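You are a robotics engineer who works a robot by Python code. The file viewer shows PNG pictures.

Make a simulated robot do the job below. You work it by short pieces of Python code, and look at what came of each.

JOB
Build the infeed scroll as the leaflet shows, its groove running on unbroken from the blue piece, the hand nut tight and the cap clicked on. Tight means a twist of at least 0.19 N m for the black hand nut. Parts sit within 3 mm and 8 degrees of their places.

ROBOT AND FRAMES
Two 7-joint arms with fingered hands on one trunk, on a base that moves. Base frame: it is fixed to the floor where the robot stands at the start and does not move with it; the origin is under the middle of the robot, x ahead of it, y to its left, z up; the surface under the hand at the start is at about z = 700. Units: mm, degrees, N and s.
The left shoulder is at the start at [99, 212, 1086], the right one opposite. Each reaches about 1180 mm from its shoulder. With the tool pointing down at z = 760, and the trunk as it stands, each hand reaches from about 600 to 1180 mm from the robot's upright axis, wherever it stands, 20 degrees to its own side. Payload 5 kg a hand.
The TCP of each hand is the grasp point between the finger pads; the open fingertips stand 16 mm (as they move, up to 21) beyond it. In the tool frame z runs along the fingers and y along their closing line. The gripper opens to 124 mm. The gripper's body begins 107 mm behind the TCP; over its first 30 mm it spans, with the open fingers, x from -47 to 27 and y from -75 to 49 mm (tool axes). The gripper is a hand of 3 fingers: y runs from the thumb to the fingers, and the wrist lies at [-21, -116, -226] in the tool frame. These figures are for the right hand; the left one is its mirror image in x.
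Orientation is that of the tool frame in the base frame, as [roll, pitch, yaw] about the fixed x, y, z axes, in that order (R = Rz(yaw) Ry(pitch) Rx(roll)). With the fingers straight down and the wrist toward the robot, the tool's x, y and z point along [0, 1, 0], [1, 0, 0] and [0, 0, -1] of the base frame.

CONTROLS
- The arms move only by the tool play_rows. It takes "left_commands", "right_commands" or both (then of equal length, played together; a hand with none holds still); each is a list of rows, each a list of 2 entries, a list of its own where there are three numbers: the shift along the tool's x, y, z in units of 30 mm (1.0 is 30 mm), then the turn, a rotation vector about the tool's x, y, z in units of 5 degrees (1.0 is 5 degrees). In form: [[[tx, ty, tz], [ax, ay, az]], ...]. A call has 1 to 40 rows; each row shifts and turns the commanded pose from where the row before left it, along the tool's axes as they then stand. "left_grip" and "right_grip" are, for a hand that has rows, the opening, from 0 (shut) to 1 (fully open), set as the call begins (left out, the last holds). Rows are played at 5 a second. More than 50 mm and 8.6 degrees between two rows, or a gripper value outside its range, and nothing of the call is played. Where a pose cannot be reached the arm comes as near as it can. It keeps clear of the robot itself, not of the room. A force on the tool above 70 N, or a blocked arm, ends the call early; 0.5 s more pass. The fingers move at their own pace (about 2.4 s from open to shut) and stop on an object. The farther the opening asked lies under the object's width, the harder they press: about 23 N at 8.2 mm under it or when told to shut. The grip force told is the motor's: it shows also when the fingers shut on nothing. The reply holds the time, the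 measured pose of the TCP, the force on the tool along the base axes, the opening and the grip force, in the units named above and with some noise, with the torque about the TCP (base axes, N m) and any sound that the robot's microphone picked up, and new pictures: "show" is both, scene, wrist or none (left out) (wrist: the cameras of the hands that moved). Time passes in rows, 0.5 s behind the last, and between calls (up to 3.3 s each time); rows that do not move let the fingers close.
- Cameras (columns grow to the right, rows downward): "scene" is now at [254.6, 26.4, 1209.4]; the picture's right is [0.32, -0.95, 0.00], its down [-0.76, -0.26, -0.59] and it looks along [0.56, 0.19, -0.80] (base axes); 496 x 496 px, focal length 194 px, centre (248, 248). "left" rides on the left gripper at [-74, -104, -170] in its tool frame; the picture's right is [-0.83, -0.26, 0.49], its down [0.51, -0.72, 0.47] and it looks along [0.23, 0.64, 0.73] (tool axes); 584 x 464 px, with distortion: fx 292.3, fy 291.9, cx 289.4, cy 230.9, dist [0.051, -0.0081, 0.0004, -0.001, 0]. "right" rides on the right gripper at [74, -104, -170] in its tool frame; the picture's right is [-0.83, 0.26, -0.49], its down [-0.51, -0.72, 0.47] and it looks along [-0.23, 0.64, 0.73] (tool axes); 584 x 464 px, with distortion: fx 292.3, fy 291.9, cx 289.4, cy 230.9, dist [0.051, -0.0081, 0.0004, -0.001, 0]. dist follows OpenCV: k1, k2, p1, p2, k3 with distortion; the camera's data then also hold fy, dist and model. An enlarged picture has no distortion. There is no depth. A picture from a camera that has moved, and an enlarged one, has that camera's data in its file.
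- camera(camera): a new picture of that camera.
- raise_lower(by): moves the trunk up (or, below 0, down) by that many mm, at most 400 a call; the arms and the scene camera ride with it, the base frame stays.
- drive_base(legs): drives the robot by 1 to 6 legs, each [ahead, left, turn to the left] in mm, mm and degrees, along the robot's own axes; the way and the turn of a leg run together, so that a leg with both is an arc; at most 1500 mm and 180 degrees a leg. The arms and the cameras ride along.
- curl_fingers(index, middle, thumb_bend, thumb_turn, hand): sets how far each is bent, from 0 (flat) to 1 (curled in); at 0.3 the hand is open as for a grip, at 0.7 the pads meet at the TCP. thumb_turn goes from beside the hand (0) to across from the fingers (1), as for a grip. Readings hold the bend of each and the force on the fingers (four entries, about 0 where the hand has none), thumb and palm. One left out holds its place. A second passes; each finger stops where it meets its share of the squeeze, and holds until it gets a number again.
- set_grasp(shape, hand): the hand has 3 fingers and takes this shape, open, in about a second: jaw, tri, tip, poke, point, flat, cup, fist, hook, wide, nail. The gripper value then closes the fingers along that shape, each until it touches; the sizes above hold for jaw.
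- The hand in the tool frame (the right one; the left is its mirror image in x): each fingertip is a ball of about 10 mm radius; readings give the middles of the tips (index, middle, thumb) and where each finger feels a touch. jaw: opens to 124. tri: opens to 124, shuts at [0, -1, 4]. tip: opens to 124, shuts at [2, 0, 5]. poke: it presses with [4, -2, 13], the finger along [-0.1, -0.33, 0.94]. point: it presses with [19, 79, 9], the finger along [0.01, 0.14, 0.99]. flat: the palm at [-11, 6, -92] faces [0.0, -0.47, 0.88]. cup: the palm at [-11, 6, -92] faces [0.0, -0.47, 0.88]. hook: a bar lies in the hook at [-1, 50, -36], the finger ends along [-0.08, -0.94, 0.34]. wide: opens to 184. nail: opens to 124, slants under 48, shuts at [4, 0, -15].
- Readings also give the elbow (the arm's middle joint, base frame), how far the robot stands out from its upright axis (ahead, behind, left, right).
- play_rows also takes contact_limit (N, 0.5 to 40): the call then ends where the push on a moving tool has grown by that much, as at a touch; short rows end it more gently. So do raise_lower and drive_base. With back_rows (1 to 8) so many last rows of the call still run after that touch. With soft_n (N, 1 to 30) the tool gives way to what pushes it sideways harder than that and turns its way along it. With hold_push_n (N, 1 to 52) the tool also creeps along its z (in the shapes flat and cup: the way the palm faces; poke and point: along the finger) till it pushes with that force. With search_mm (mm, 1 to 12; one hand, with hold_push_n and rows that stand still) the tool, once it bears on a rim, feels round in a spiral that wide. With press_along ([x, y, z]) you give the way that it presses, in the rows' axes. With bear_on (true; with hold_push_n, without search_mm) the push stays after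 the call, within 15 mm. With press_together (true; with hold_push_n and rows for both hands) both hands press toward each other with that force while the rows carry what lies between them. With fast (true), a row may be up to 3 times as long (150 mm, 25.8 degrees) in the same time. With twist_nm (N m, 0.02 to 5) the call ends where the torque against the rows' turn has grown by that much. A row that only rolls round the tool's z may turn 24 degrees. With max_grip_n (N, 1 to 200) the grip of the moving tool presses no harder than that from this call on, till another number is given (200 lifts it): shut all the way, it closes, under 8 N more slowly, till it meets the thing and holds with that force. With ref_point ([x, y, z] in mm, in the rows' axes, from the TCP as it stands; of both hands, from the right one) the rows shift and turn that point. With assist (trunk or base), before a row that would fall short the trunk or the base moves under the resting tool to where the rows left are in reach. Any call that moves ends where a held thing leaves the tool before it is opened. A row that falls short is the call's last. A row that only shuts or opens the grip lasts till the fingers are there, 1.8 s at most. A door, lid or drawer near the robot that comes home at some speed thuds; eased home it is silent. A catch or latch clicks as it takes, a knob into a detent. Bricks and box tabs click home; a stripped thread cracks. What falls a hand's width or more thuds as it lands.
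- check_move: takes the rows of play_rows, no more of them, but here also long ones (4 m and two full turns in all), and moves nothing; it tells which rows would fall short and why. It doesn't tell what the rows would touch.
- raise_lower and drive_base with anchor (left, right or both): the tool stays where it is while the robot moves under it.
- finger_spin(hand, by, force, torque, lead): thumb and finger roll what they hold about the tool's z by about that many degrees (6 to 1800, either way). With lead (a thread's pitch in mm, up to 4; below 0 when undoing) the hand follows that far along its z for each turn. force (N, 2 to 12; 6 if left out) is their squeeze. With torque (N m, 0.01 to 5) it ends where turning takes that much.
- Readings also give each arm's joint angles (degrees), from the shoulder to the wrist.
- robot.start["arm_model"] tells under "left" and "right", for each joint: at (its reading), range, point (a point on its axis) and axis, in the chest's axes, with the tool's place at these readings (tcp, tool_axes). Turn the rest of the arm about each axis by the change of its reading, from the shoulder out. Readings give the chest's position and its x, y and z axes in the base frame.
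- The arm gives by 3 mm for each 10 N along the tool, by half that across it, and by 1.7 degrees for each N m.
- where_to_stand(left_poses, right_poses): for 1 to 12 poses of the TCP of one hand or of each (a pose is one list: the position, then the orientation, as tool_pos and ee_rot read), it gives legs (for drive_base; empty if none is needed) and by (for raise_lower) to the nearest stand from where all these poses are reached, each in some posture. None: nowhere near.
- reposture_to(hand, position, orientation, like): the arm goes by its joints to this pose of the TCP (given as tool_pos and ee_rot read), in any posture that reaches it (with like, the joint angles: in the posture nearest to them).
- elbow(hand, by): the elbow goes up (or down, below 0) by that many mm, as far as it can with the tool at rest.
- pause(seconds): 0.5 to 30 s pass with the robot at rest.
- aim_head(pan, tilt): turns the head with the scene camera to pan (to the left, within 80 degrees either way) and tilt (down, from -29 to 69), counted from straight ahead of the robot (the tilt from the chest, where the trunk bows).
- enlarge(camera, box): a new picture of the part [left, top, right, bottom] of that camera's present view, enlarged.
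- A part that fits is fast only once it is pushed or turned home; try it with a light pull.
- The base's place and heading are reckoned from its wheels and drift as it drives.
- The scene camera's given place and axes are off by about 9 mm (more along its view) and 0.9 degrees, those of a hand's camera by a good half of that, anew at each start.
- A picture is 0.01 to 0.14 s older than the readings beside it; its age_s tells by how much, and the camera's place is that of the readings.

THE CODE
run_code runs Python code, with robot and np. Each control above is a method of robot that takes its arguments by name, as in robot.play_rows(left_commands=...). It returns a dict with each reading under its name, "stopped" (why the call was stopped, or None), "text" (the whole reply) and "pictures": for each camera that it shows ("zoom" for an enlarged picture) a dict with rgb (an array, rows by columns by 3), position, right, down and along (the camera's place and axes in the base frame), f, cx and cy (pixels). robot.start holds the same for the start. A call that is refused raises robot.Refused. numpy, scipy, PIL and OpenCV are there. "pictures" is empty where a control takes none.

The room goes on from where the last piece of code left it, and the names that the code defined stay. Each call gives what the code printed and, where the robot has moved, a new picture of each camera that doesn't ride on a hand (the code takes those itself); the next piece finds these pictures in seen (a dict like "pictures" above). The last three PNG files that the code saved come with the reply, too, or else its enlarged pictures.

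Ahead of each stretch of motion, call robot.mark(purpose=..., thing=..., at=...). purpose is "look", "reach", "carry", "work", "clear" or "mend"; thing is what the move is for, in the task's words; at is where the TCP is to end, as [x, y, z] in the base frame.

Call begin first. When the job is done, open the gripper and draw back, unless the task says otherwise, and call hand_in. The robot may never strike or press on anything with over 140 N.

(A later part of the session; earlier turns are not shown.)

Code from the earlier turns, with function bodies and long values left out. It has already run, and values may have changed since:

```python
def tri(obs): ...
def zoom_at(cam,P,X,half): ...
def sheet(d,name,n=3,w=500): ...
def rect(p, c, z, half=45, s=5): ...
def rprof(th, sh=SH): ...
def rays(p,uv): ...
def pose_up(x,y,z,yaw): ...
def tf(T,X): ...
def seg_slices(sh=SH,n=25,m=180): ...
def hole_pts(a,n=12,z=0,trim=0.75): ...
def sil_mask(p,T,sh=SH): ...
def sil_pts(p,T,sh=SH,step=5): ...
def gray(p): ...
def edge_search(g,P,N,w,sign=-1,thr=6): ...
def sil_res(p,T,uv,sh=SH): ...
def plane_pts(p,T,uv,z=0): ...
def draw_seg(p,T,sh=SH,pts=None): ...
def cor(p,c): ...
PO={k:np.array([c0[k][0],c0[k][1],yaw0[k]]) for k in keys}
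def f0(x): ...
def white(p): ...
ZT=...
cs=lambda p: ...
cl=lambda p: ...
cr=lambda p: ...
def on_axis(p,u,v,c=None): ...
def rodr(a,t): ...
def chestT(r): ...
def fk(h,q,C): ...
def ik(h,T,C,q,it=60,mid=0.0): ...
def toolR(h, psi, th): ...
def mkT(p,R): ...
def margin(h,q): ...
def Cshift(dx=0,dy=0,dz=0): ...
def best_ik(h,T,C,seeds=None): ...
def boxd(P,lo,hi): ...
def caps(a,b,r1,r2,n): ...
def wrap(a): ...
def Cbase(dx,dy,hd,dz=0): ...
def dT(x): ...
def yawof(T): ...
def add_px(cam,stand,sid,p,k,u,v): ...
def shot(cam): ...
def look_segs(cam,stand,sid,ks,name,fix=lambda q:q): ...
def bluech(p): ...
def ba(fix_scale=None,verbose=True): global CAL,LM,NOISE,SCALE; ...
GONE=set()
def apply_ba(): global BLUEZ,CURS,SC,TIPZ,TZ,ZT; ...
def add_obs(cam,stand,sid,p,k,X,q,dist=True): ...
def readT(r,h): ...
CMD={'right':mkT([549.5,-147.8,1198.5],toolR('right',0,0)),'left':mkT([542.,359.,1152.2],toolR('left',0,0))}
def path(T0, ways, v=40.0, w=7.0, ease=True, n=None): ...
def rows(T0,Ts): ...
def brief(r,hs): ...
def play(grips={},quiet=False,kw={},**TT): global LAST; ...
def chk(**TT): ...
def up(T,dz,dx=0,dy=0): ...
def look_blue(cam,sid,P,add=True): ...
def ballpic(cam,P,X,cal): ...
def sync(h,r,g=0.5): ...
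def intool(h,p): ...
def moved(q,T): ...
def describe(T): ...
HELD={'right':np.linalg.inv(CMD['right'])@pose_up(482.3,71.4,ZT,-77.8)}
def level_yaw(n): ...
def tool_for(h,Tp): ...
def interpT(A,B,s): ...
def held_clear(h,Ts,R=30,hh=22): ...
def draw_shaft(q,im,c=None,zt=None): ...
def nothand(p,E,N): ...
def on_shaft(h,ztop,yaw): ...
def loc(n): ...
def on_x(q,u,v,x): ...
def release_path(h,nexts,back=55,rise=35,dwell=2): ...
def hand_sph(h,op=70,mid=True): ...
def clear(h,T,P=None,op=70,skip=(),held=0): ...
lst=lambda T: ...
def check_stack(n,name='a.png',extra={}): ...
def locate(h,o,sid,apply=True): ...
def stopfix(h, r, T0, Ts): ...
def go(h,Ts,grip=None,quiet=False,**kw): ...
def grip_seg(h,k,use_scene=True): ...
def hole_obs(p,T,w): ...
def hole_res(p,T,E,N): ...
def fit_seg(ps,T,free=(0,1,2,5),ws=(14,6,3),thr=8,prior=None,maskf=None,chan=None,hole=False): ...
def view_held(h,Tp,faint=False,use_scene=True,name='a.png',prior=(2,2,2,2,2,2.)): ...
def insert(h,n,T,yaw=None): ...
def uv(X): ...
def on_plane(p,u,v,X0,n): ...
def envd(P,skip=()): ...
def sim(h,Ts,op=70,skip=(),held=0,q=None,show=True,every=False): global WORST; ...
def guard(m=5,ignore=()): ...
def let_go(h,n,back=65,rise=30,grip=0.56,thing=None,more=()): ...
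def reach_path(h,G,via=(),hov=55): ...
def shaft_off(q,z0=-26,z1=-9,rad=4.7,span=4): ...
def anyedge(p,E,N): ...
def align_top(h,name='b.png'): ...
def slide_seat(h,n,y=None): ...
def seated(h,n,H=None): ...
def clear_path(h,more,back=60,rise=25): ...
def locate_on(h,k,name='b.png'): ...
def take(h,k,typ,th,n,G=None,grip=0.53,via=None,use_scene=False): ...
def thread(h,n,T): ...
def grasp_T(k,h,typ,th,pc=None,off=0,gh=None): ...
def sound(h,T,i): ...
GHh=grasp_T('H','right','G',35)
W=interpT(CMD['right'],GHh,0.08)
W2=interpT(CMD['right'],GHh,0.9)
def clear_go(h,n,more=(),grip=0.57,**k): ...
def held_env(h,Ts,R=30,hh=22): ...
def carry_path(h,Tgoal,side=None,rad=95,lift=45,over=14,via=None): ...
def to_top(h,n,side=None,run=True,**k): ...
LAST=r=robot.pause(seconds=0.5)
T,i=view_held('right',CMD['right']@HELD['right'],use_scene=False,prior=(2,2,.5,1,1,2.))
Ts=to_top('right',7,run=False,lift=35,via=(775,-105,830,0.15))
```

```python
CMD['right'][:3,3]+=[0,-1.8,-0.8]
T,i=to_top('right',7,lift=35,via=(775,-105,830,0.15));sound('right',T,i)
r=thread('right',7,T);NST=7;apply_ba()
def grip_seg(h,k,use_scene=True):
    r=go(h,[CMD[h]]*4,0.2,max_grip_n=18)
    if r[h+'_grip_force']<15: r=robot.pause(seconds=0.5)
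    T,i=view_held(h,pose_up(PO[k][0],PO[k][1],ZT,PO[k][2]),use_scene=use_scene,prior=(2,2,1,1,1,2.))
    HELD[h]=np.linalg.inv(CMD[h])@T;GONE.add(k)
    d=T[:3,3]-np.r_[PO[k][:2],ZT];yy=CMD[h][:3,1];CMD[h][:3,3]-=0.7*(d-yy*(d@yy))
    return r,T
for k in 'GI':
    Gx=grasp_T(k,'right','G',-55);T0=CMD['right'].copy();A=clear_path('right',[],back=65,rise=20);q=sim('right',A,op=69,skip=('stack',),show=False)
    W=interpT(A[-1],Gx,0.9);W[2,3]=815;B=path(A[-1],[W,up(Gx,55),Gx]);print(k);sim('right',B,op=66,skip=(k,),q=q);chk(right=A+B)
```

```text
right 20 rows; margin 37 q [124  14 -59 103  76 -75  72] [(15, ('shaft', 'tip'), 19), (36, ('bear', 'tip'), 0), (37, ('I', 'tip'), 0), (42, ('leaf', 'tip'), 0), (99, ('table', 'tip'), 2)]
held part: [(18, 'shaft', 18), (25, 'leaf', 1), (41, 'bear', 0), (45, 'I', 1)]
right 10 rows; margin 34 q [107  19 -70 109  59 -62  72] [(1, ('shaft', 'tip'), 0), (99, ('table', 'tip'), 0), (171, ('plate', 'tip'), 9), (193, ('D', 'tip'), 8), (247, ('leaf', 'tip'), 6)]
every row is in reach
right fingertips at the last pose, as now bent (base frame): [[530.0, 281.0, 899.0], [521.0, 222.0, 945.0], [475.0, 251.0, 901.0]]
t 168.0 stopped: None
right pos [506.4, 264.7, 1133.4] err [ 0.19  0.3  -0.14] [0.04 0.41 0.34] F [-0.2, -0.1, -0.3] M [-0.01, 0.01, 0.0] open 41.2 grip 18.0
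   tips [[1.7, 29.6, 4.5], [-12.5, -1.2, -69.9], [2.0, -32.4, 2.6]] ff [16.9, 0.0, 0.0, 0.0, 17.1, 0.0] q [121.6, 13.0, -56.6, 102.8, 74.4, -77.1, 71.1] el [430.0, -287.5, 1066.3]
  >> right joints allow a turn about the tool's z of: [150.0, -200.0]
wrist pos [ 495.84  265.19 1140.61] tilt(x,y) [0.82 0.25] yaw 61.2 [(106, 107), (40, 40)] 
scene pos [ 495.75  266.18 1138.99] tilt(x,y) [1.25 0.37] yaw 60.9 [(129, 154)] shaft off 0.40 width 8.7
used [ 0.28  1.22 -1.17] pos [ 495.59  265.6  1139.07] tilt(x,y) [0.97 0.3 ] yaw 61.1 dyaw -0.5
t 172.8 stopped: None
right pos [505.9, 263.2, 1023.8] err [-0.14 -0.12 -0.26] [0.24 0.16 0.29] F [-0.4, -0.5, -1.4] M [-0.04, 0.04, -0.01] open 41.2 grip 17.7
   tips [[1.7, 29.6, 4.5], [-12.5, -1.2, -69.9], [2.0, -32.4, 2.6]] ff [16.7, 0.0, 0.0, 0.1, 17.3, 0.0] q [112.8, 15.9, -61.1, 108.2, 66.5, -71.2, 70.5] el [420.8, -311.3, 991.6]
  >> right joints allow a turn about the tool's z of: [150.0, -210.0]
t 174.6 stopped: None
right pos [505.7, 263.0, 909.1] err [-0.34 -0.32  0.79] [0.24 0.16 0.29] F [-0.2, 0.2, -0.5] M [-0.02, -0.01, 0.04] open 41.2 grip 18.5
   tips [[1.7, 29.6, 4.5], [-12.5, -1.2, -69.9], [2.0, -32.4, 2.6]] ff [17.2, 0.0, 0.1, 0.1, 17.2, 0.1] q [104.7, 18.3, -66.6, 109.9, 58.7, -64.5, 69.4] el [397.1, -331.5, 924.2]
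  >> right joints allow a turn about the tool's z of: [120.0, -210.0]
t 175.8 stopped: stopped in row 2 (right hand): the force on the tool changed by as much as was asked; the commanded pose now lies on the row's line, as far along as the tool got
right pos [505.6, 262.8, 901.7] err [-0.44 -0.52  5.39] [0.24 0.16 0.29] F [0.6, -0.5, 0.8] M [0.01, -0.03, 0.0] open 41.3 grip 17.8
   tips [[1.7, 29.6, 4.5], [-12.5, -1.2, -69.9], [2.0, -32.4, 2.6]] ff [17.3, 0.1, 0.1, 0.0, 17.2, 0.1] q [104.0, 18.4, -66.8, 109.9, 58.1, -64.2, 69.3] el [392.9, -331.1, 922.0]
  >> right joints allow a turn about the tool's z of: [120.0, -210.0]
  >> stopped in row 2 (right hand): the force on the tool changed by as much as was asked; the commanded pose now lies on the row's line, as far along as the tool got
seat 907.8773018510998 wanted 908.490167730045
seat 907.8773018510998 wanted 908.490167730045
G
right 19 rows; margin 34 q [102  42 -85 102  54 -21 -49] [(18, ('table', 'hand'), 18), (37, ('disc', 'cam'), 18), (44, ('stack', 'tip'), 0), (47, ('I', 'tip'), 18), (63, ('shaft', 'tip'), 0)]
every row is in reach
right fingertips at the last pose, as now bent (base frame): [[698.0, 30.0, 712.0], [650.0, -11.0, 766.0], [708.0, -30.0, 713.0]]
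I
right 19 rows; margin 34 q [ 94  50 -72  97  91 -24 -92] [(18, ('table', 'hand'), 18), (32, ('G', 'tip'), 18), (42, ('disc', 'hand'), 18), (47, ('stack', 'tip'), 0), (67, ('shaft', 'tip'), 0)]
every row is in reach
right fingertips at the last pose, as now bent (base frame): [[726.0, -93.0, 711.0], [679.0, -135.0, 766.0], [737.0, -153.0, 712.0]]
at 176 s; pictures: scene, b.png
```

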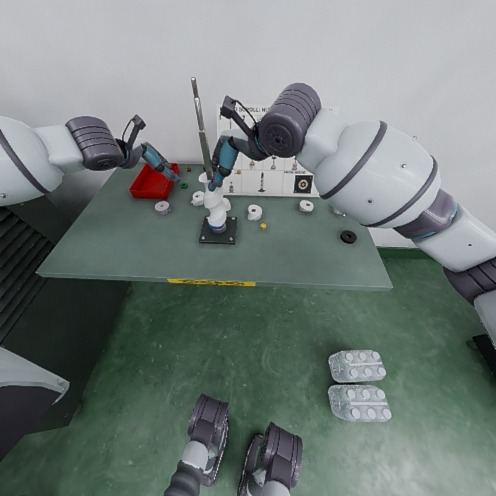

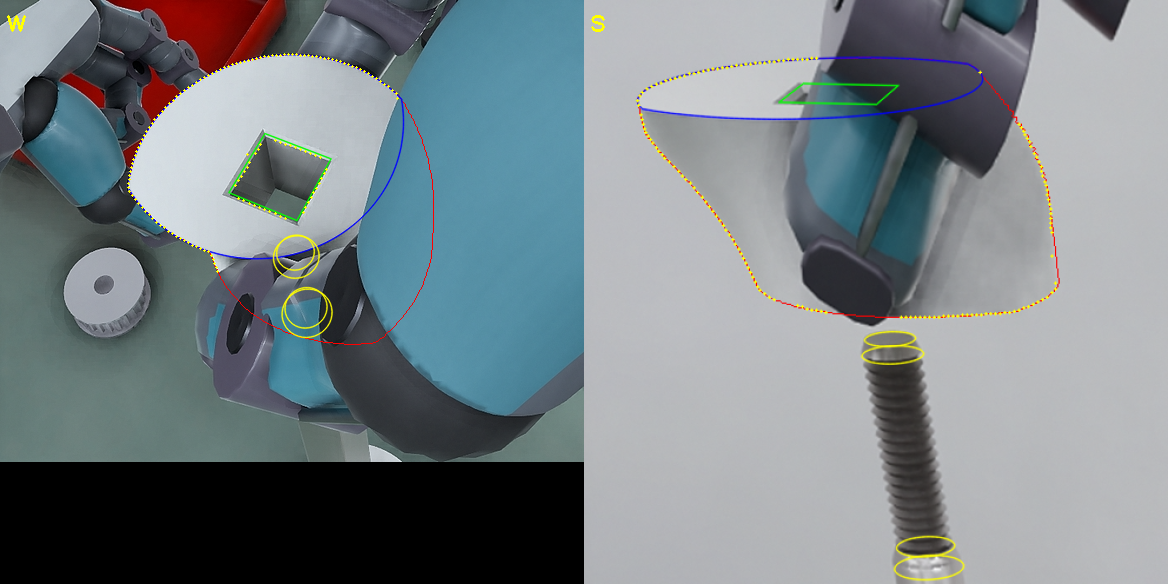

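```python
clear_go('right',7,back=65,rise=20)
check_stack(7,'c.png')
GI=grasp_T('I','right','G',-55,gh=14);W=interpT(CMD['right'],GI,0.9);W[2,3]=815
take('right','I','G',-55,8,G=GI,via=[W])
Ts=to_top('right',8,run=False)
```

```text
right 6 rows; margin 34 q [106  24 -64 110  64 -63  64] [(14, ('shaft', 'tip'), 0), (99, ('table', 'tip'), 0), (170, ('D', 'tip'), 0), (188, ('E', 'tip'), 4)]
every row is in reach
right fingertips at the last pose, as now bent (base frame): [[559.0, 222.0, 918.0], [556.0, 159.0, 972.0], [505.0, 193.0, 919.0]]
t 178.6 stopped: None
right pos [536.1, 206.3, 921.0] err [ 0.83  1.04 -0.91] [0.24 0.16 0.29] F [-0.2, -0.4, 1.3] M [0.01, -0.04, 0.0] open 70.2 grip 0.0
   tips [[0.0, 44.6, 5.0], [-11.5, -3.5, -57.8], [0.8, -47.3, 3.3]] ff [0.0, 0.0, 0.1, 0.0, 0.1, 0.0] q [104.5, 23.9, -63.3, 109.7, 64.6, -64.0, 63.1] el [381.1, -373.8, 935.5]
  >> right joints allow a turn about the tool's z of: [130.0, -210.0]
right 21 rows; margin 34 q [ 91  49 -67  96  94 -28 -98] [(19, ('table', 'hand'), 20), (33, ('G', 'tip'), 19), (42, ('disc', 'hand'), 20), (47, ('stack', 'tip'), 0), (67, ('shaft', 'tip'), 0)]
every row is in reach
right fingertips at the last pose, as now bent (base frame): [[721.0, -79.0, 714.0], [690.0, -138.0, 760.0], [741.0, -169.0, 715.0]]
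t 183.3 stopped: None
right pos [727.5, -125.1, 717.0] err [-2.   -2.05 -0.39] [-0.18  0.26 -0.11] F [-0.4, 0.2, -0.8] M [0.02, 0.01, 0.0] open 65.4 grip 0.0
   tips [[-0.2, 42.8, 5.1], [-11.5, -3.5, -55.8], [-0.1, -43.4, 3.0]] ff [0.0, 0.0, 0.1, 0.0, 0.0, 0.0] q [94.8, 50.0, -72.8, 95.8, 97.4, -25.2, -98.5] el [245.4, -555.7, 922.7]
  >> right joints allow a turn about the tool's z of: [280.0, -210.0]
t 185.4 stopped: None
right pos [727.5, -125.1, 717.3] err [-2.   -2.05 -0.09] [-0.18  0.26 -0.11] F [-0.1, -0.3, 0.4] M [0.03, -0.02, 0.02] open 40.9 grip 17.9
   tips [[0.8, 28.9, 4.8], [-12.4, -3.4, -70.5], [1.2, -31.8, 3.6]] ff [15.8, 0.0, 0.0, 0.0, 15.6, 0.0] q [94.8, 50.1, -72.8, 95.8, 97.4, -25.2, -98.5] el [249.0, -553.8, 920.6]
  >> right joints allow a turn about the tool's z of: [280.0, -210.0]
wrist only: pos [ 737.77 -130.06  722.33] tilt(x,y) [-0.23  0.  ] yaw 136.8 shift [ 3.14  0.15 -0.22] dyaw 0.0 [(68, 73), (33, 37)]
used [ 3.14  0.15 -0.22]
right 19 rows; margin 28 q [126  16 -64 114  71 -58 -36] [(17, ('shaft', 'tip'), 18), (38, ('table', 'hand'), 0), (42, ('G', 'tip'), 0), (60, ('disc', 'hand'), 0), (72, ('shaft', 'hand'), 13)]
held part: [(18, 'shaft', 17), (59, 'leaf', 0), (66, 'G', 2), (76, 'disc', 0)]
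right 10 rows; margin 24 q [107  19 -73 120  51 -51 -36] [(2, ('shaft', 'tip'), 0), (99, ('table', 'tip'), 0), (195, ('plate', 'tip'), 9), (323, ('disc', 'arm'), 3), (328, ('leaf', 'tip'), 2)]
every row is in reach
right fingertips at the last pose, as now bent (base frame): [[475.0, 296.0, 921.0], [444.0, 242.0, 975.0], [503.0, 242.0, 922.0]]
at 185 s; pictures: scene, c.png, a.png
```

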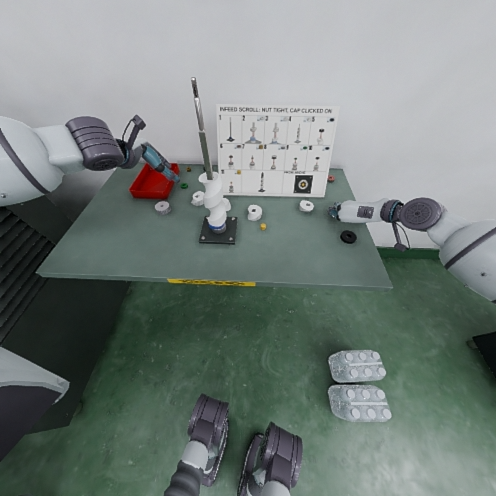

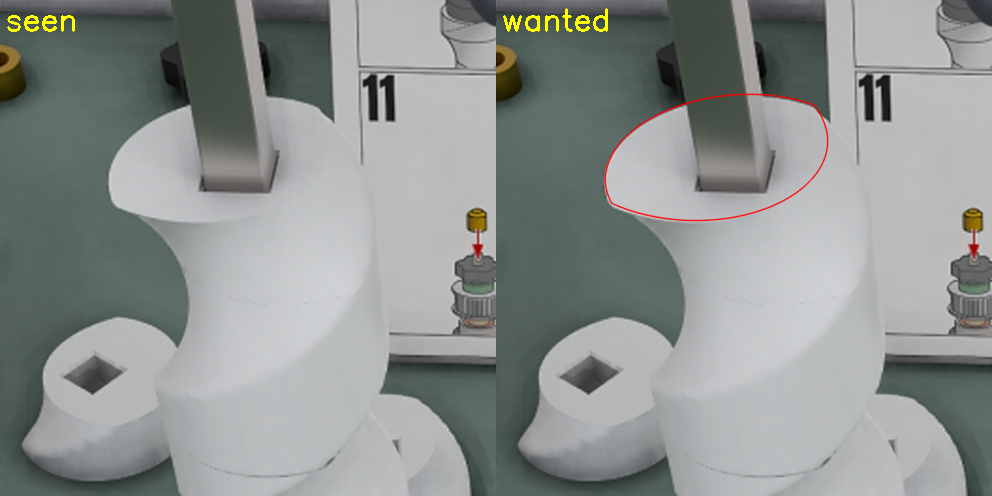

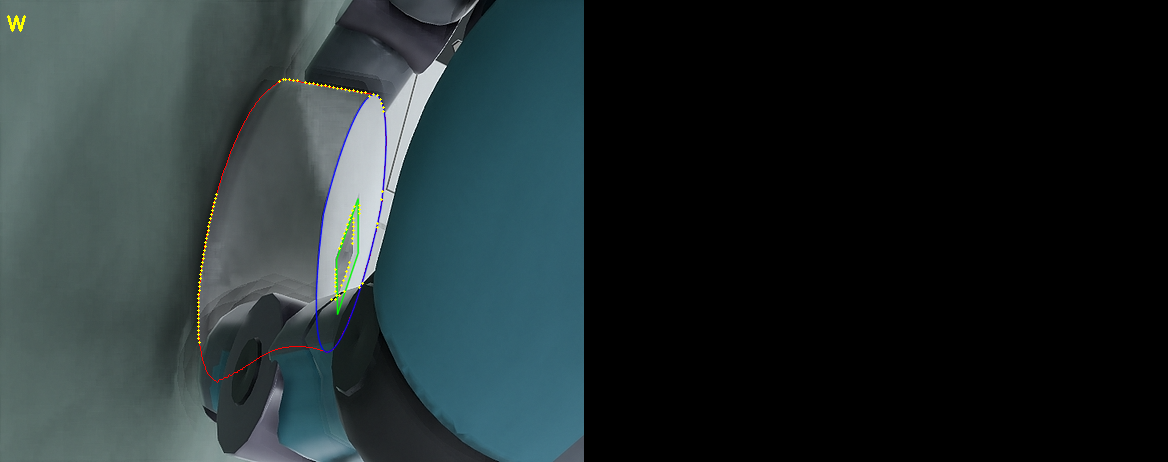

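```python
T,i=to_top('right',8)
```

```text
right 19 rows; margin 28 q [126  16 -64 114  71 -58 -36] [(17, ('shaft', 'tip'), 18), (38, ('table', 'hand'), 0), (42, ('G', 'tip'), 0), (60, ('disc', 'hand'), 0), (72, ('shaft', 'hand'), 13)]
held part: [(18, 'shaft', 17), (59, 'leaf', 0), (66, 'G', 2), (76, 'disc', 0)]
right 10 rows; margin 24 q [107  19 -73 120  51 -51 -36] [(2, ('shaft', 'tip'), 0), (99, ('table', 'tip'), 0), (195, ('plate', 'tip'), 9), (323, ('disc', 'arm'), 3), (328, ('leaf', 'tip'), 2)]
every row is in reach
right fingertips at the last pose, as now bent (base frame): [[475.0, 296.0, 921.0], [444.0, 242.0, 975.0], [503.0, 242.0, 922.0]]
t 189.7 stopped: None
right pos [487.3, 270.2, 1135.1] err [ 1.8   1.15 -0.23] [-0.13  0.24 -0.05] F [0.2, -0.7, -1.1] M [0.02, 0.01, 0.01] open 40.5 grip 18.5
   tips [[0.8, 28.9, 4.8], [-11.4, -3.8, -71.4], [1.2, -31.8, 3.6]] ff [15.6, 0.0, 0.0, 0.1, 15.7, 0.0] q [132.3, 18.9, -70.4, 113.9, 74.0, -51.5, -33.5] el [419.7, -332.5, 1143.2]
  >> right joints allow a turn about the tool's z of: [150.0, -180.0]
wrist pos [ 495.7   264.96 1140.13] tilt(x,y) [0.04 0.48] yaw 150.4 [(104, 121)] 
scene pos [ 494.71  267.11 1140.2 ] tilt(x,y) [0.53 0.7 ] yaw 150.7 [(120, 154)] shaft off 0.25 width 8.7
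wrist shaft off -1.75 width 9.7
used [-0.55  2.36 -0.02] pos [ 494.76  266.74 1140.22] tilt(x,y) [0.21 0.56] yaw 150.5 dyaw -1.1
at 190 s; pictures: scene, b.png
```

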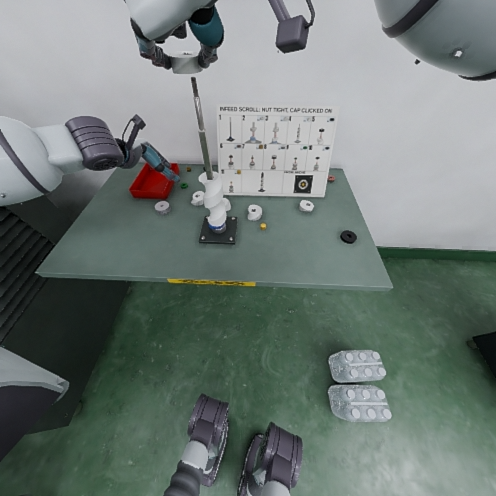

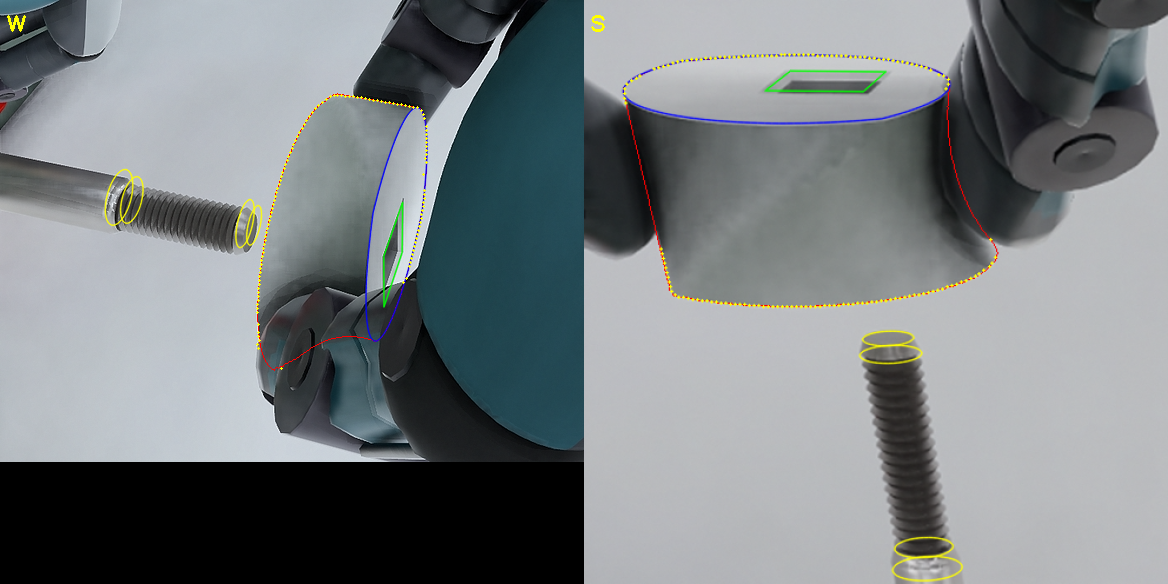

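```python
sound('right',T,i)
r=thread('right',8,T);NST=8;apply_ba()
GE=grasp_T('E','right','L',-55,gh=14)
W=interpT(CMD['right'],GE,0.4);W[:3,3]=[470,150,905]
W2=GE.copy();W2[:3,3]=[590,125,795]
clear_go('right',8,[W,W2])
check_stack(8,'c.png')
GB=grasp_T('B','left','L',35,off=-15,gh=13.5)
Ts=reach_path('left',GB,[],hov=45);sim('left',Ts,op=66,skip=('B',),every=True);chk(left=Ts)
```

```text
t 194.6 stopped: None
right pos [488.2, 267.2, 1024.8] err [ 2.17  0.64 -0.53] [-0.35 -0.06 -0.07] F [0.3, 0.2, -0.2] M [-0.03, -0.01, 0.0] open 40.5 grip 18.1
   tips [[0.8, 28.9, 4.8], [-11.4, -3.8, -71.4], [1.2, -31.8, 3.6]] ff [15.8, 0.1, 0.0, 0.0, 15.6, 0.1] q [122.9, 20.9, -75.4, 118.6, 62.5, -47.3, -32.5] el [417.0, -351.1, 1065.8]
  >> right joints allow a turn about the tool's z of: [170.0, -200.0]
t 196.2 stopped: None
right pos [487.3, 267.3, 930.0] err [ 1.27  0.74 -1.58] [-0.25 -0.11 -0.09] F [-0.1, 0.3, 0.1] M [0.02, -0.02, 0.01] open 40.5 grip 18.6
   tips [[0.8, 28.9, 4.8], [-11.4, -3.8, -71.4], [1.2, -31.8, 3.6]] ff [15.7, 0.0, 0.0, 0.1, 15.8, 0.0] q [114.9, 21.8, -79.8, 119.7, 52.3, -44.1, -31.9] el [408.3, -354.2, 1004.4]
  >> right joints allow a turn about the tool's z of: [180.0, -190.0]
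t 197.4 stopped: stopped in row 2 (right hand): the force on the tool changed by as much as was asked; the commanded pose now lies on the row's line, as far along as the tool got
right pos [486.5, 266.9, 924.5] err [0.47 0.34 4.92] [-0.15 -0.06 -0.12] F [0.0, -0.7, 1.9] M [0.03, -0.02, 0.02] open 40.5 grip 17.9
   tips [[0.8, 28.9, 4.8], [-11.4, -3.8, -71.4], [-0.4, -31.5, 3.0]] ff [15.9, 0.0, 0.0, 0.0, 15.6, 0.0] q [114.4, 21.8, -80.0, 119.7, 51.7, -43.9, -32.0] el [405.9, -354.3, 993.4]
  >> right joints allow a turn about the tool's z of: [190.0, -190.0]
  >> stopped in row 2 (right hand): the force on the tool changed by as much as was asked; the commanded pose now lies on the row's line, as far along as the tool got
seat 929.4133509849138 wanted 930.490167730045
seat 929.4133509849138 wanted 930.490167730045
right 12 rows; margin 13 q [103  37 -81 114  54 -32 -48] [(12, ('shaft', 'hand'), 0), (19, ('shaft', 'tip'), 2), (60, ('E', 'tip'), 11), (74, ('cap', 'tip'), 11), (85, ('plate', 'tip'), 11)]
every row is in reach
right fingertips at the last pose, as now bent (base frame): [[583.0, 153.0, 791.0], [545.0, 101.0, 845.0], [605.0, 96.0, 793.0]]
t 201.5 stopped: None
right pos [590.6, 124.9, 795.2] err [ 0.6 -0.1  0.2] [0.01 0.11 0.12] F [0.2, 0.8, 0.0] M [0.02, 0.0, -0.02] open 70.7 grip 0.0
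   tips [[0.6, 44.2, 4.5], [-13.3, -3.9, -57.9], [0.3, -46.9, 3.0]] ff [0.0, 0.1, 0.0, 0.0, 0.0, 0.0] q [107.0, 37.0, -85.2, 114.0, 53.5, -29.2, -44.7] el [341.0, -474.4, 953.1]
  >> right joints allow a turn about the tool's z of: [90.0, -230.0]
0 [593. 459. 819.] [ 75  83 -48 121  37 -58 116] [(76, 'tray', 'tip'), (99, 'table', 'tip'), (100, 'shaft', 'cam')]
1 [598. 438. 798.] [ 75  78 -48 122  31 -66 122] [(66, 'stack', 'cam'), (69, 'tray', 'tip'), (72, 'shaft', 'cam')]
2 [604. 417. 777.] [ 74  73 -49 122  26 -74 127] [(34, 'stack', 'cam'), (47, 'shaft', 'cam'), (61, 'D', 'tip')]
3 [607. 403. 751.] [ 73  69 -50 121  21 -79 130] [(13, 'stack', 'cam'), (32, 'D', 'tip'), (33, 'shaft', 'cam')]
4 [608. 403. 733.] [ 71  68 -50 120  20 -78 131] [(13, 'stack', 'cam'), (24, 'D', 'tip'), (33, 'shaft', 'cam')]
5 [608. 403. 725.] [ 70  67 -49 120  19 -78 131] [(13, 'stack', 'cam'), (23, 'D', 'tip'), (31, 'table', 'hand')]
6 [608. 403. 720.] [ 69  67 -48 120  18 -78 131] [(13, 'stack', 'cam'), (23, 'D', 'tip'), (26, 'table', 'hand')]
7 [608. 403. 717.] [ 68  67 -48 119  18 -78 130] [(13, 'stack', 'cam'), (23, 'D', 'tip'), (23, 'table', 'hand')]
left 8 rows; margin 22 q [ 68  67 -48 119  18 -78 130] [(13, ('stack', 'cam'), 3), (23, ('D', 'tip'), 5), (23, ('table', 'hand'), 7), (33, ('shaft', 'cam'), 3), (67, ('tray', 'hand'), 2)]
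every row is in reach
left fingertips at the last pose, as now bent (base frame): [[628.0, 443.0, 712.0], [567.0, 416.0, 755.0], [592.0, 360.0, 713.0]]
at 202 s; pictures: scene, c.png
```

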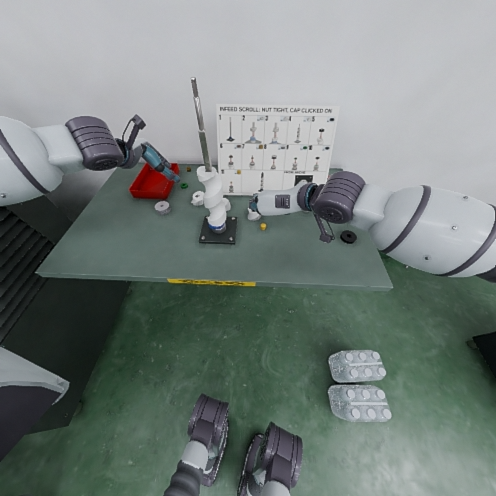

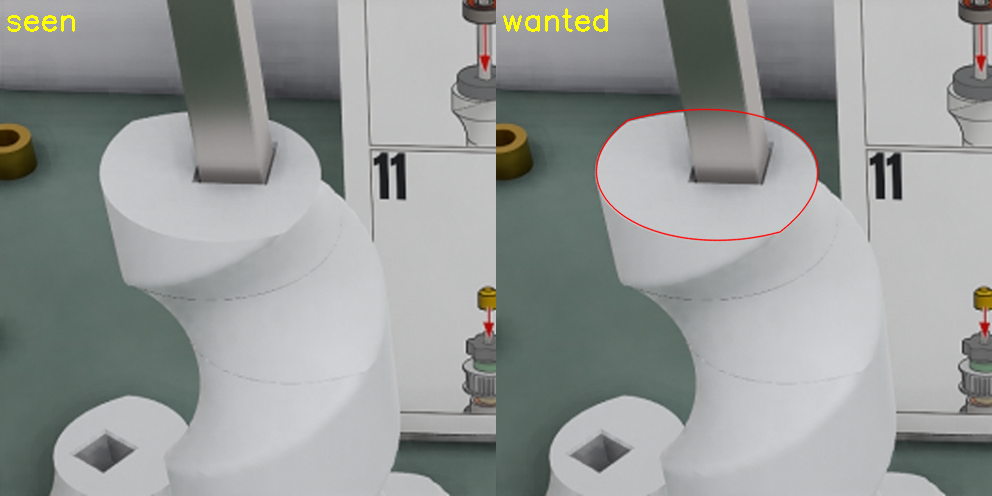

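```python
take('left','B','L',35,9,G=GB,via=[])
for via in (None,(590,400,930,0.35),(570,400,930,0.5)):
    Ts=to_top('left',9,run=False,via=via)
```

```text
left 8 rows; margin 22 q [ 68  67 -48 119  18 -78 130] [(13, ('stack', 'cam'), 3), (23, ('D', 'tip'), 5), (23, ('table', 'hand'), 7), (33, ('shaft', 'cam'), 3), (72, ('tray', 'tip'), 2)]
every row is in reach
left fingertips at the last pose, as now bent (base frame): [[628.0, 443.0, 712.0], [567.0, 416.0, 755.0], [592.0, 360.0, 714.0]]
t 203.4 stopped: None
left pos [608.8, 402.3, 716.1] err [ 1.3  -0.22 -1.06] [ 0.04 -0.12 -0.16] F [0.7, -0.8, 0.7] M [-0.04, 0.0, 0.0] open 65.2 grip 0.1
   tips [[-0.2, 43.2, 5.1], [12.5, -3.5, -55.9], [-1.3, -44.5, 3.3]] ff [0.0, 0.1, 0.0, 0.0, 0.5, 0.0] q [71.2, 67.7, -51.8, 119.2, 18.2, -76.7, 132.1] el [95.9, 645.5, 929.7]
  >> left joints allow a turn about the tool's z of: [360.0, -80.0]
t 205.2 stopped: None
left pos [608.6, 402.2, 716.1] err [ 1.1  -0.32 -1.06] [ 0.04 -0.12 -0.06] F [-0.6, -1.2, 0.6] M [-0.04, 0.0, 0.0] open 42.3 grip 17.7
   tips [[-1.3, 29.2, 5.4], [13.4, -5.0, -68.0], [-1.9, -33.2, 2.8]] ff [14.3, 0.1, 0.1, 0.0, 15.5, 0.0] q [71.2, 67.7, -51.8, 119.3, 18.2, -76.7, 132.1] el [95.9, 645.5, 929.7]
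  >> left joints allow a turn about the tool's z of: [360.0, -80.0]
wrist only: pos [611.69 403.81 722.31] tilt(x,y) [-0.34 -1.25] yaw -63.2 shift [-0.44 -2.4  -0.23] dyaw -0.1 [(129, 129), (40, 40)]
used [-0.44 -2.4  -0.23]
left 16 rows; margin 18 q [105  73 -32 125  87 -80  74] [(13, ('stack', 'cam'), 0), (20, ('shaft', 'tip'), 15), (26, ('shaft', 'cam'), 3), (34, ('D', 'tip'), 0), (55, ('stack', 'hand'), 4)]
held part: [(18, 'shaft', 14), (46, 'D', 0), (57, 'leaf', 0), (71, 'green', 0)]
left 10 rows; margin 11 q [ 85  84 -42 133  73 -53  77] [(8, ('shaft', 'tip'), 0), (99, ('table', 'tip'), 0), (217, ('plate', 'tip'), 9), (261, ('D', 'tip'), 7), (268, ('leaf', 'tip'), 6)]
every row is in reach
left fingertips at the last pose, as now bent (base frame): [[520.0, 270.0, 942.0], [477.0, 315.0, 994.0], [460.0, 258.0, 944.0]]
left 16 rows; margin 19 q [105  73 -32 125  87 -80  74] [(13, ('stack', 'cam'), 0), (20, ('shaft', 'tip'), 15), (33, ('shaft', 'cam'), 0), (34, ('D', 'tip'), 0), (71, ('stack', 'hand'), 3)]
held part: [(18, 'shaft', 14), (46, 'D', 0), (57, 'leaf', 0), (71, 'green', 0)]
left 10 rows; margin 11 q [ 85  84 -41 133  73 -53  77] [(8, ('shaft', 'tip'), 0), (99, ('table', 'tip'), 0), (217, ('plate', 'tip'), 9), (261, ('D', 'tip'), 7), (268, ('leaf', 'tip'), 6)]
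every row is in reach
left fingertips at the last pose, as now bent (base frame): [[521.0, 270.0, 942.0], [477.0, 315.0, 994.0], [460.0, 258.0, 944.0]]
left 16 rows; margin 18 q [105  73 -32 125  87 -80  74] [(13, ('stack', 'cam'), 0), (20, ('shaft', 'tip'), 15), (32, ('shaft', 'cam'), 1), (34, ('D', 'tip'), 0), (70, ('stack', 'hand'), 3)]
held part: [(18, 'shaft', 14), (46, 'D', 0), (57, 'leaf', 0), (71, 'green', 0)]
left 10 rows; margin 11 q [ 85  84 -41 133  73 -53  77] [(8, ('shaft', 'tip'), 0), (99, ('table', 'tip'), 0), (217, ('plate', 'tip'), 9), (261, ('D', 'tip'), 7), (268, ('leaf', 'tip'), 6)]
every row is in reach
left fingertips at the last pose, as now bent (base frame): [[521.0, 270.0, 942.0], [477.0, 315.0, 994.0], [460.0, 258.0, 945.0]]
at 205 s; pictures: scene, a.png
```

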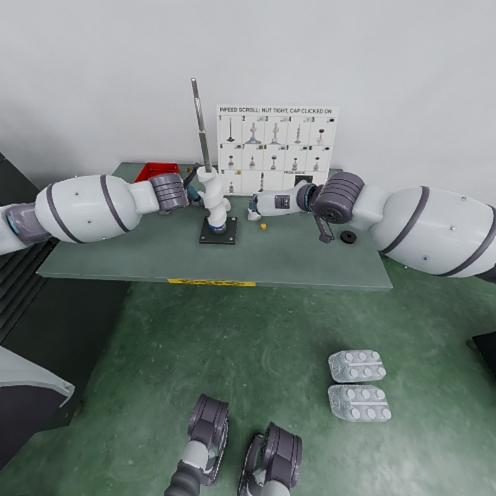

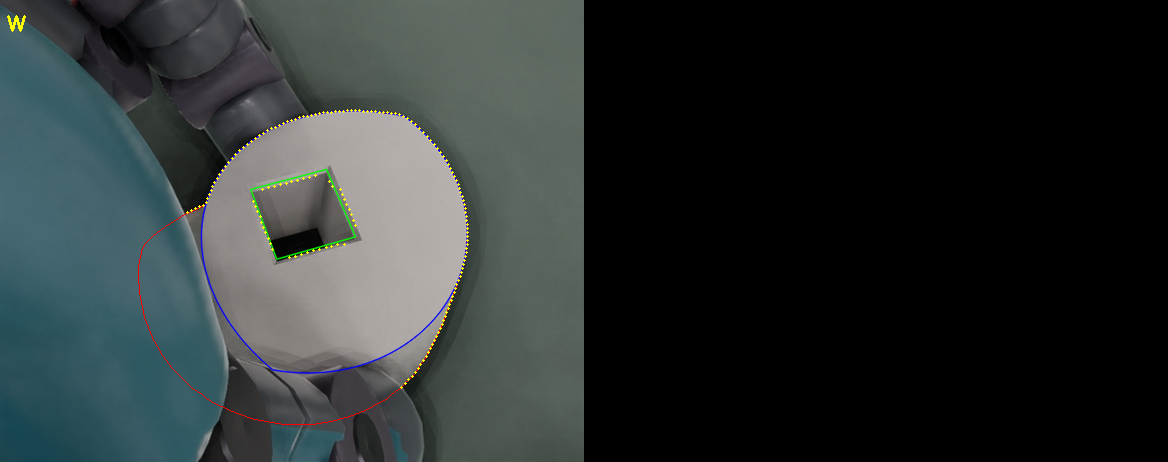

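```python
T,i=to_top('left',9,via=(590,400,930,0.35));sound('left',T,i)
r=thread('left',9,T);NST=9;apply_ba()
```

```text
left 16 rows; margin 19 q [105  73 -32 125  87 -80  74] [(13, ('stack', 'cam'), 0), (20, ('shaft', 'tip'), 15), (33, ('shaft', 'cam'), 0), (34, ('D', 'tip'), 0), (71, ('stack', 'hand'), 3)]
held part: [(18, 'shaft', 14), (46, 'D', 0), (57, 'leaf', 0), (71, 'green', 0)]
left 10 rows; margin 11 q [ 85  84 -41 133  73 -53  77] [(8, ('shaft', 'tip'), 0), (99, ('table', 'tip'), 0), (217, ('plate', 'tip'), 9), (261, ('D', 'tip'), 7), (268, ('leaf', 'tip'), 6)]
every row is in reach
left fingertips at the last pose, as now bent (base frame): [[521.0, 270.0, 942.0], [477.0, 315.0, 994.0], [460.0, 258.0, 944.0]]
t 208.9 stopped: None
left pos [492.0, 267.0, 1133.6] err [ 0.25 -0.03 -1.55] [-0.12 -0.09 -0.18] F [0.4, -0.6, 0.1] M [-0.02, 0.01, 0.01] open 42.3 grip 17.8
   tips [[-1.3, 29.2, 5.4], [13.5, -2.7, -71.1], [-1.9, -33.2, 2.8]] ff [14.6, 0.0, 0.0, 0.0, 14.6, 0.0] q [104.0, 73.1, -31.4, 125.7, 86.9, -79.6, 74.6] el [117.0, 665.2, 1056.8]
  >> left joints allow a turn about the tool's z of: [230.0, -110.0]
wrist pos [ 495.65  264.14 1140.59] tilt(x,y) [ 0.45 -0.35] yaw -118.0 [(64, 66), (38, 38)] 
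scene pos [ 495.73  264.12 1139.74] tilt(x,y) [0.18 0.1 ] yaw -118.4 [(146, 164)] shaft off 0.30 width 8.7
used [ 0.52 -0.53 -0.49] pos [ 495.83  263.84 1139.76] tilt(x,y) [ 0.36 -0.19] yaw -118.1 dyaw 0.3
t 213.8 stopped: None
left pos [490.3, 267.7, 1023.6] err [-0.98  0.13 -1.66] [ 0.17 -0.21 -0.24] F [1.0, -2.9, 0.9] M [-0.02, -0.01, -0.04] open 42.3 grip 18.0
   tips [[-1.3, 29.2, 5.4], [13.5, -2.7, -71.1], [-2.4, -32.9, 4.0]] ff [14.8, 0.1, 0.0, 0.0, 14.5, 0.0] q [89.2, 81.5, -33.7, 131.5, 80.5, -62.8, 74.4] el [49.4, 683.3, 1053.9]
  >> left joints allow a turn about the tool's z of: [230.0, -110.0]
t 215.1 stopped: None
left pos [492.5, 267.1, 951.6] err [ 1.22 -0.47 -1.91] [ 0.14 -0.05 -0.35] F [-0.7, -0.3, -0.1] M [-0.01, 0.02, 0.0] open 42.1 grip 17.5
   tips [[-1.3, 29.2, 5.4], [13.5, -2.7, -71.1], [-1.1, -32.4, 2.7]] ff [14.2, 0.0, 0.1, 0.0, 15.1, 0.0] q [81.3, 84.1, -37.1, 133.2, 73.2, -53.6, 76.1] el [29.5, 687.9, 1056.1]
  >> left joints allow a turn about the tool's z of: [230.0, -110.0]
t 216.3 stopped: stopped in row 2 (left hand): the force on the tool changed by as much as was asked; the commanded pose now lies on the row's line, as far along as the tool got
left pos [491.6, 267.4, 944.3] err [ 0.32 -0.17  2.79] [ 0.38 -0.25 -0.18] F [0.8, -0.5, 1.6] M [-0.01, 0.01, 0.02] open 42.0 grip 17.7
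   tips [[-1.3, 29.2, 5.4], [13.5, -2.7, -71.1], [-2.4, -32.4, 3.5]] ff [15.2, 0.0, 0.0, 0.1, 14.8, 0.0] q [80.4, 84.4, -37.3, 133.3, 72.4, -52.7, 76.3] el [25.8, 685.5, 1057.6]
  >> left joints allow a turn about the tool's z of: [30.0, -110.0]
  >> stopped in row 2 (left hand): the force on the tool changed by as much as was asked; the commanded pose now lies on the row's line, as far along as the tool got
seat 949.2836691465592 wanted 952.490167730045
seat 949.2836691465592 wanted 952.490167730045
at 216 s; pictures: scene, b.png
```

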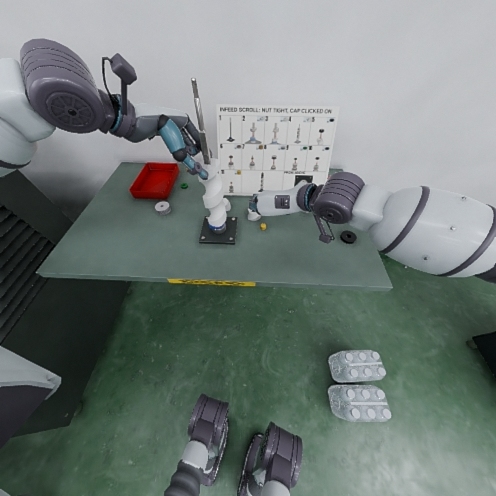

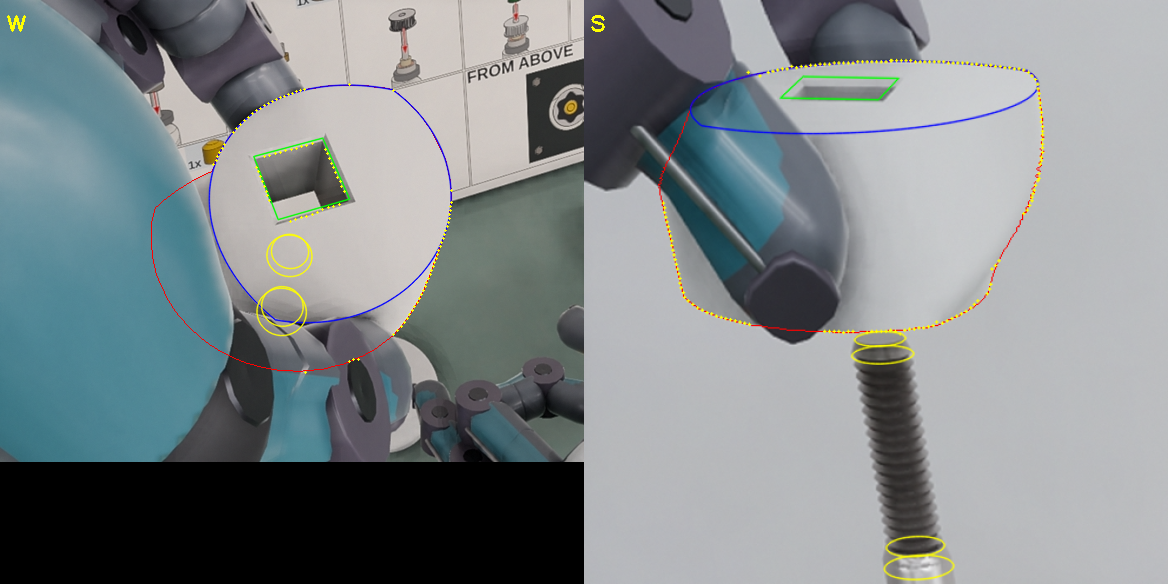

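```python
clear_go('left',9,[mkT([690,500,880],toolR('left',-25,0))],back=65,rise=15)
check_stack(9,'c.png')
locate_on('right','E')
GE=grasp_T('E','right','L',-55,gh=14)
Ts=reach_path('right',GE,[],hov=45);sim('right',Ts,op=66,skip=('E',),every=True);chk(right=Ts)
```

```text
left 13 rows; margin 11 q [ 94  63 -41  84  81 -71 -12] [(16, ('shaft', 'hand'), 0), (22, ('shaft', 'tip'), 2), (95, ('leaf', 'tip'), 10), (96, ('leaf', 'hand'), 12), (99, ('table', 'tip'), 0)]
every row is in reach
left fingertips at the last pose, as now bent (base frame): [[716.0, 487.0, 874.0], [693.0, 513.0, 949.0], [661.0, 512.0, 875.0]]
t 220.7 stopped: None
left pos [690.5, 499.3, 878.7] err [ 0.5 -0.7 -1.3] [ 0.01 -0.22 -0.1 ] F [-0.3, -0.1, 0.6] M [0.02, -0.02, 0.02] open 69.6 grip 0.1
   tips [[0.4, 45.1, 4.8], [12.4, -4.4, -56.9], [-0.5, -46.2, 3.3]] ff [0.1, 0.0, 0.1, 0.0, 0.0, 0.0] q [93.8, 63.1, -40.5, 84.6, 81.2, -71.5, -12.5] el [173.4, 629.1, 979.6]
  >> left joints allow a turn about the tool's z of: [140.0, -200.0]
wrist only: pos [609.89 174.57 722.56] tilt(x,y) [-0.08 -0.12] yaw -35.0 shift [ 1.57 -2.24  0.01] dyaw -0.6 [(158, 160), (40, 40)]
used [ 1.57 -2.24  0.01]
0 [593. 137. 787.] [106  35 -84 113  52 -30 -44] [(66, 'stack', 'hand'), (72, 'cap', 'tip'), (73, 'plate', 'tip')]
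1 [602. 159. 772.] [104  32 -84 110  51 -30 -45] [(51, 'plate', 'tip'), (52, 'stack', 'hand'), (62, 'cap', 'tip')]
2 [607. 171. 749.] [102  30 -84 107  49 -29 -45] [(26, 'plate', 'tip'), (45, 'stack', 'hand'), (46, 'cap', 'tip')]
3 [607. 171. 732.] [101  30 -84 106  48 -28 -46] [(12, 'plate', 'tip'), (32, 'cap', 'hand'), (34, 'table', 'hand')]
4 [607. 171. 725.] [100  30 -84 106  48 -28 -46] [(8, 'plate', 'tip'), (26, 'cap', 'hand'), (27, 'table', 'hand')]
5 [607. 171. 720.] [ 99  30 -84 106  48 -28 -47] [(7, 'plate', 'tip'), (22, 'cap', 'hand'), (22, 'table', 'hand')]
6 [607. 171. 717.] [ 99  30 -84 106  48 -28 -47] [(6, 'plate', 'tip'), (19, 'table', 'hand'), (20, 'cap', 'hand')]
right 7 rows; margin 31 q [ 99  30 -84 106  48 -28 -47] [(6, ('plate', 'tip'), 6), (19, ('table', 'hand'), 6), (20, ('cap', 'hand'), 6), (45, ('stack', 'hand'), 2), (46, ('cap', 'tip'), 2)]
every row is in reach
right fingertips at the last pose, as now bent (base frame): [[594.0, 212.0, 714.0], [574.0, 150.0, 760.0], [629.0, 127.0, 715.0]]
at 221 s; pictures: scene, c.png, b.png
```

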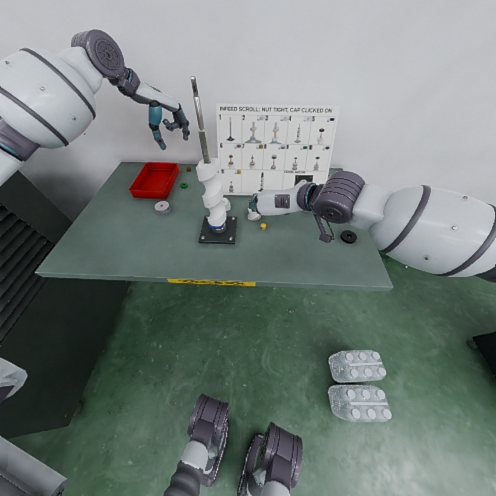

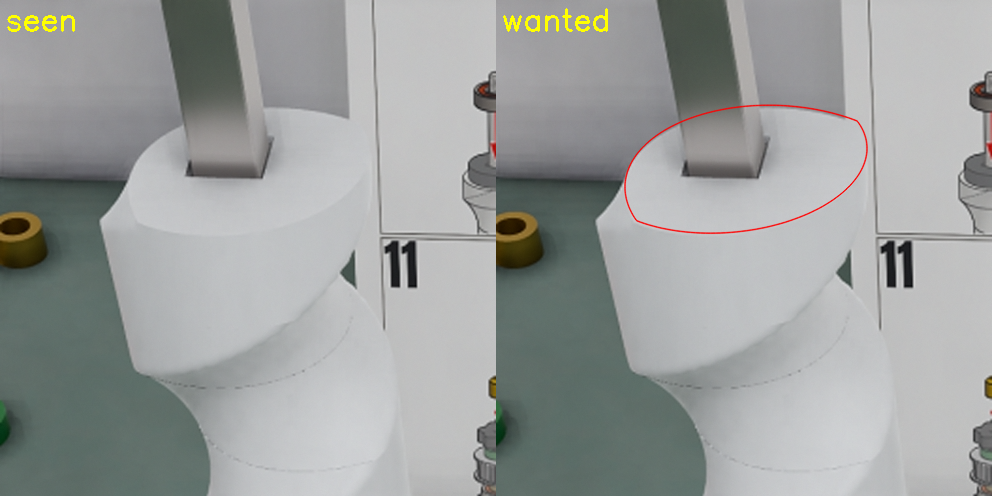

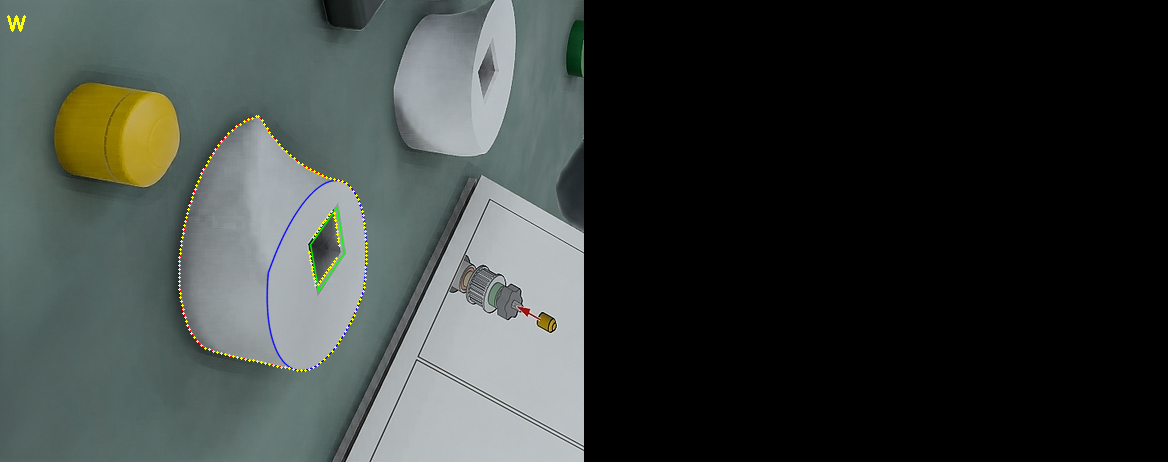

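```python
take('right','E','L',-55,10,G=GE,via=[],grip=0.52)
for side in (None,-60):
    Ts=to_top('right',10,run=False,side=side,rad=105)
```

```text
right 7 rows; margin 31 q [ 99  30 -84 106  48 -28 -47] [(6, ('plate', 'tip'), 6), (19, ('table', 'hand'), 6), (20, ('cap', 'hand'), 6), (45, ('stack', 'hand'), 2), (46, ('cap', 'tip'), 2)]
every row is in reach
right fingertips at the last pose, as now bent (base frame): [[594.0, 212.0, 714.0], [574.0, 150.0, 760.0], [629.0, 127.0, 715.0]]
t 222.4 stopped: None
right pos [607.1, 169.0, 716.2] err [-0.1  -2.12 -1.19] [0.01 0.11 0.12] F [0.5, -0.3, -0.4] M [-0.02, -0.03, 0.02] open 64.0 grip 0.0
   tips [[-0.4, 42.2, 4.9], [-13.3, -3.9, -57.9], [-0.2, -43.1, 3.2]] ff [0.0, 0.0, 0.0, 0.1, 0.0, 0.0] q [101.0, 30.2, -86.2, 105.4, 47.5, -26.1, -45.4] el [350.9, -420.1, 903.7]
  >> right joints allow a turn about the tool's z of: [90.0, -220.0]
t 224.4 stopped: None
right pos [606.9, 169.3, 716.4] err [-0.3  -1.82 -0.99] [0.01 0.11 0.12] F [-0.1, 0.8, 0.3] M [0.01, 0.01, -0.02] open 42.2 grip 18.0
   tips [[1.8, 28.8, 5.1], [-14.3, -4.2, -69.4], [0.0, -31.3, 2.6]] ff [17.1, 0.1, 0.0, 0.0, 17.1, 0.0] q [101.0, 30.2, -86.2, 105.4, 47.5, -26.1, -45.4] el [349.6, -420.1, 901.0]
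  >> right joints allow a turn about the tool's z of: [90.0, -220.0]
wrist only: pos [608.79 175.31 722.43] tilt(x,y) [-0.1  -0.12] yaw -33.9 shift [ 0.47 -1.49 -0.12] dyaw 0.5 [(52, 79), (39, 40)]
used [ 0.47 -1.49 -0.12]
right 16 rows; margin 30 q [129  19 -66 114  73 -55 -36] [(18, ('plate', 'tip'), 0), (20, ('shaft', 'tip'), 14), (29, ('stack', 'hand'), 6), (35, ('shaft', 'hand'), 10), (36, ('cap', 'hand'), 0)]
held part: [(17, 'shaft', 14), (33, 'plate', 0), (35, 'cap', 0), (63, 'stack', 7)]
right 10 rows; margin 24 q [113  20 -72 120  56 -51 -36] [(7, ('shaft', 'hand'), 3), (8, ('shaft', 'tip'), 0), (99, ('table', 'tip'), 0), (239, ('plate', 'tip'), 9), (313, ('leaf', 'tip'), 4)]
every row is in reach
right fingertips at the last pose, as now bent (base frame): [[485.0, 285.0, 965.0], [454.0, 231.0, 1020.0], [514.0, 231.0, 968.0]]
right 16 rows; margin 28 q [129  19 -66 114  73 -55 -36] [(19, ('plate', 'tip'), 0), (20, ('shaft', 'tip'), 14), (33, ('stack', 'hand'), 5), (36, ('cap', 'hand'), 0), (38, ('table', 'hand'), 0)]
held part: [(17, 'shaft', 14), (33, 'plate', 0), (35, 'cap', 0), (61, 'stack', 7)]
right 10 rows; margin 24 q [113  20 -72 120  56 -51 -36] [(7, ('shaft', 'hand'), 3), (8, ('shaft', 'tip'), 0), (99, ('table', 'tip'), 0), (239, ('plate', 'tip'), 9), (313, ('leaf', 'tip'), 4)]
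every row is in reach
right fingertips at the last pose, as now bent (base frame): [[485.0, 285.0, 965.0], [454.0, 231.0, 1020.0], [513.0, 231.0, 968.0]]
at 224 s; pictures: scene, a.png
```

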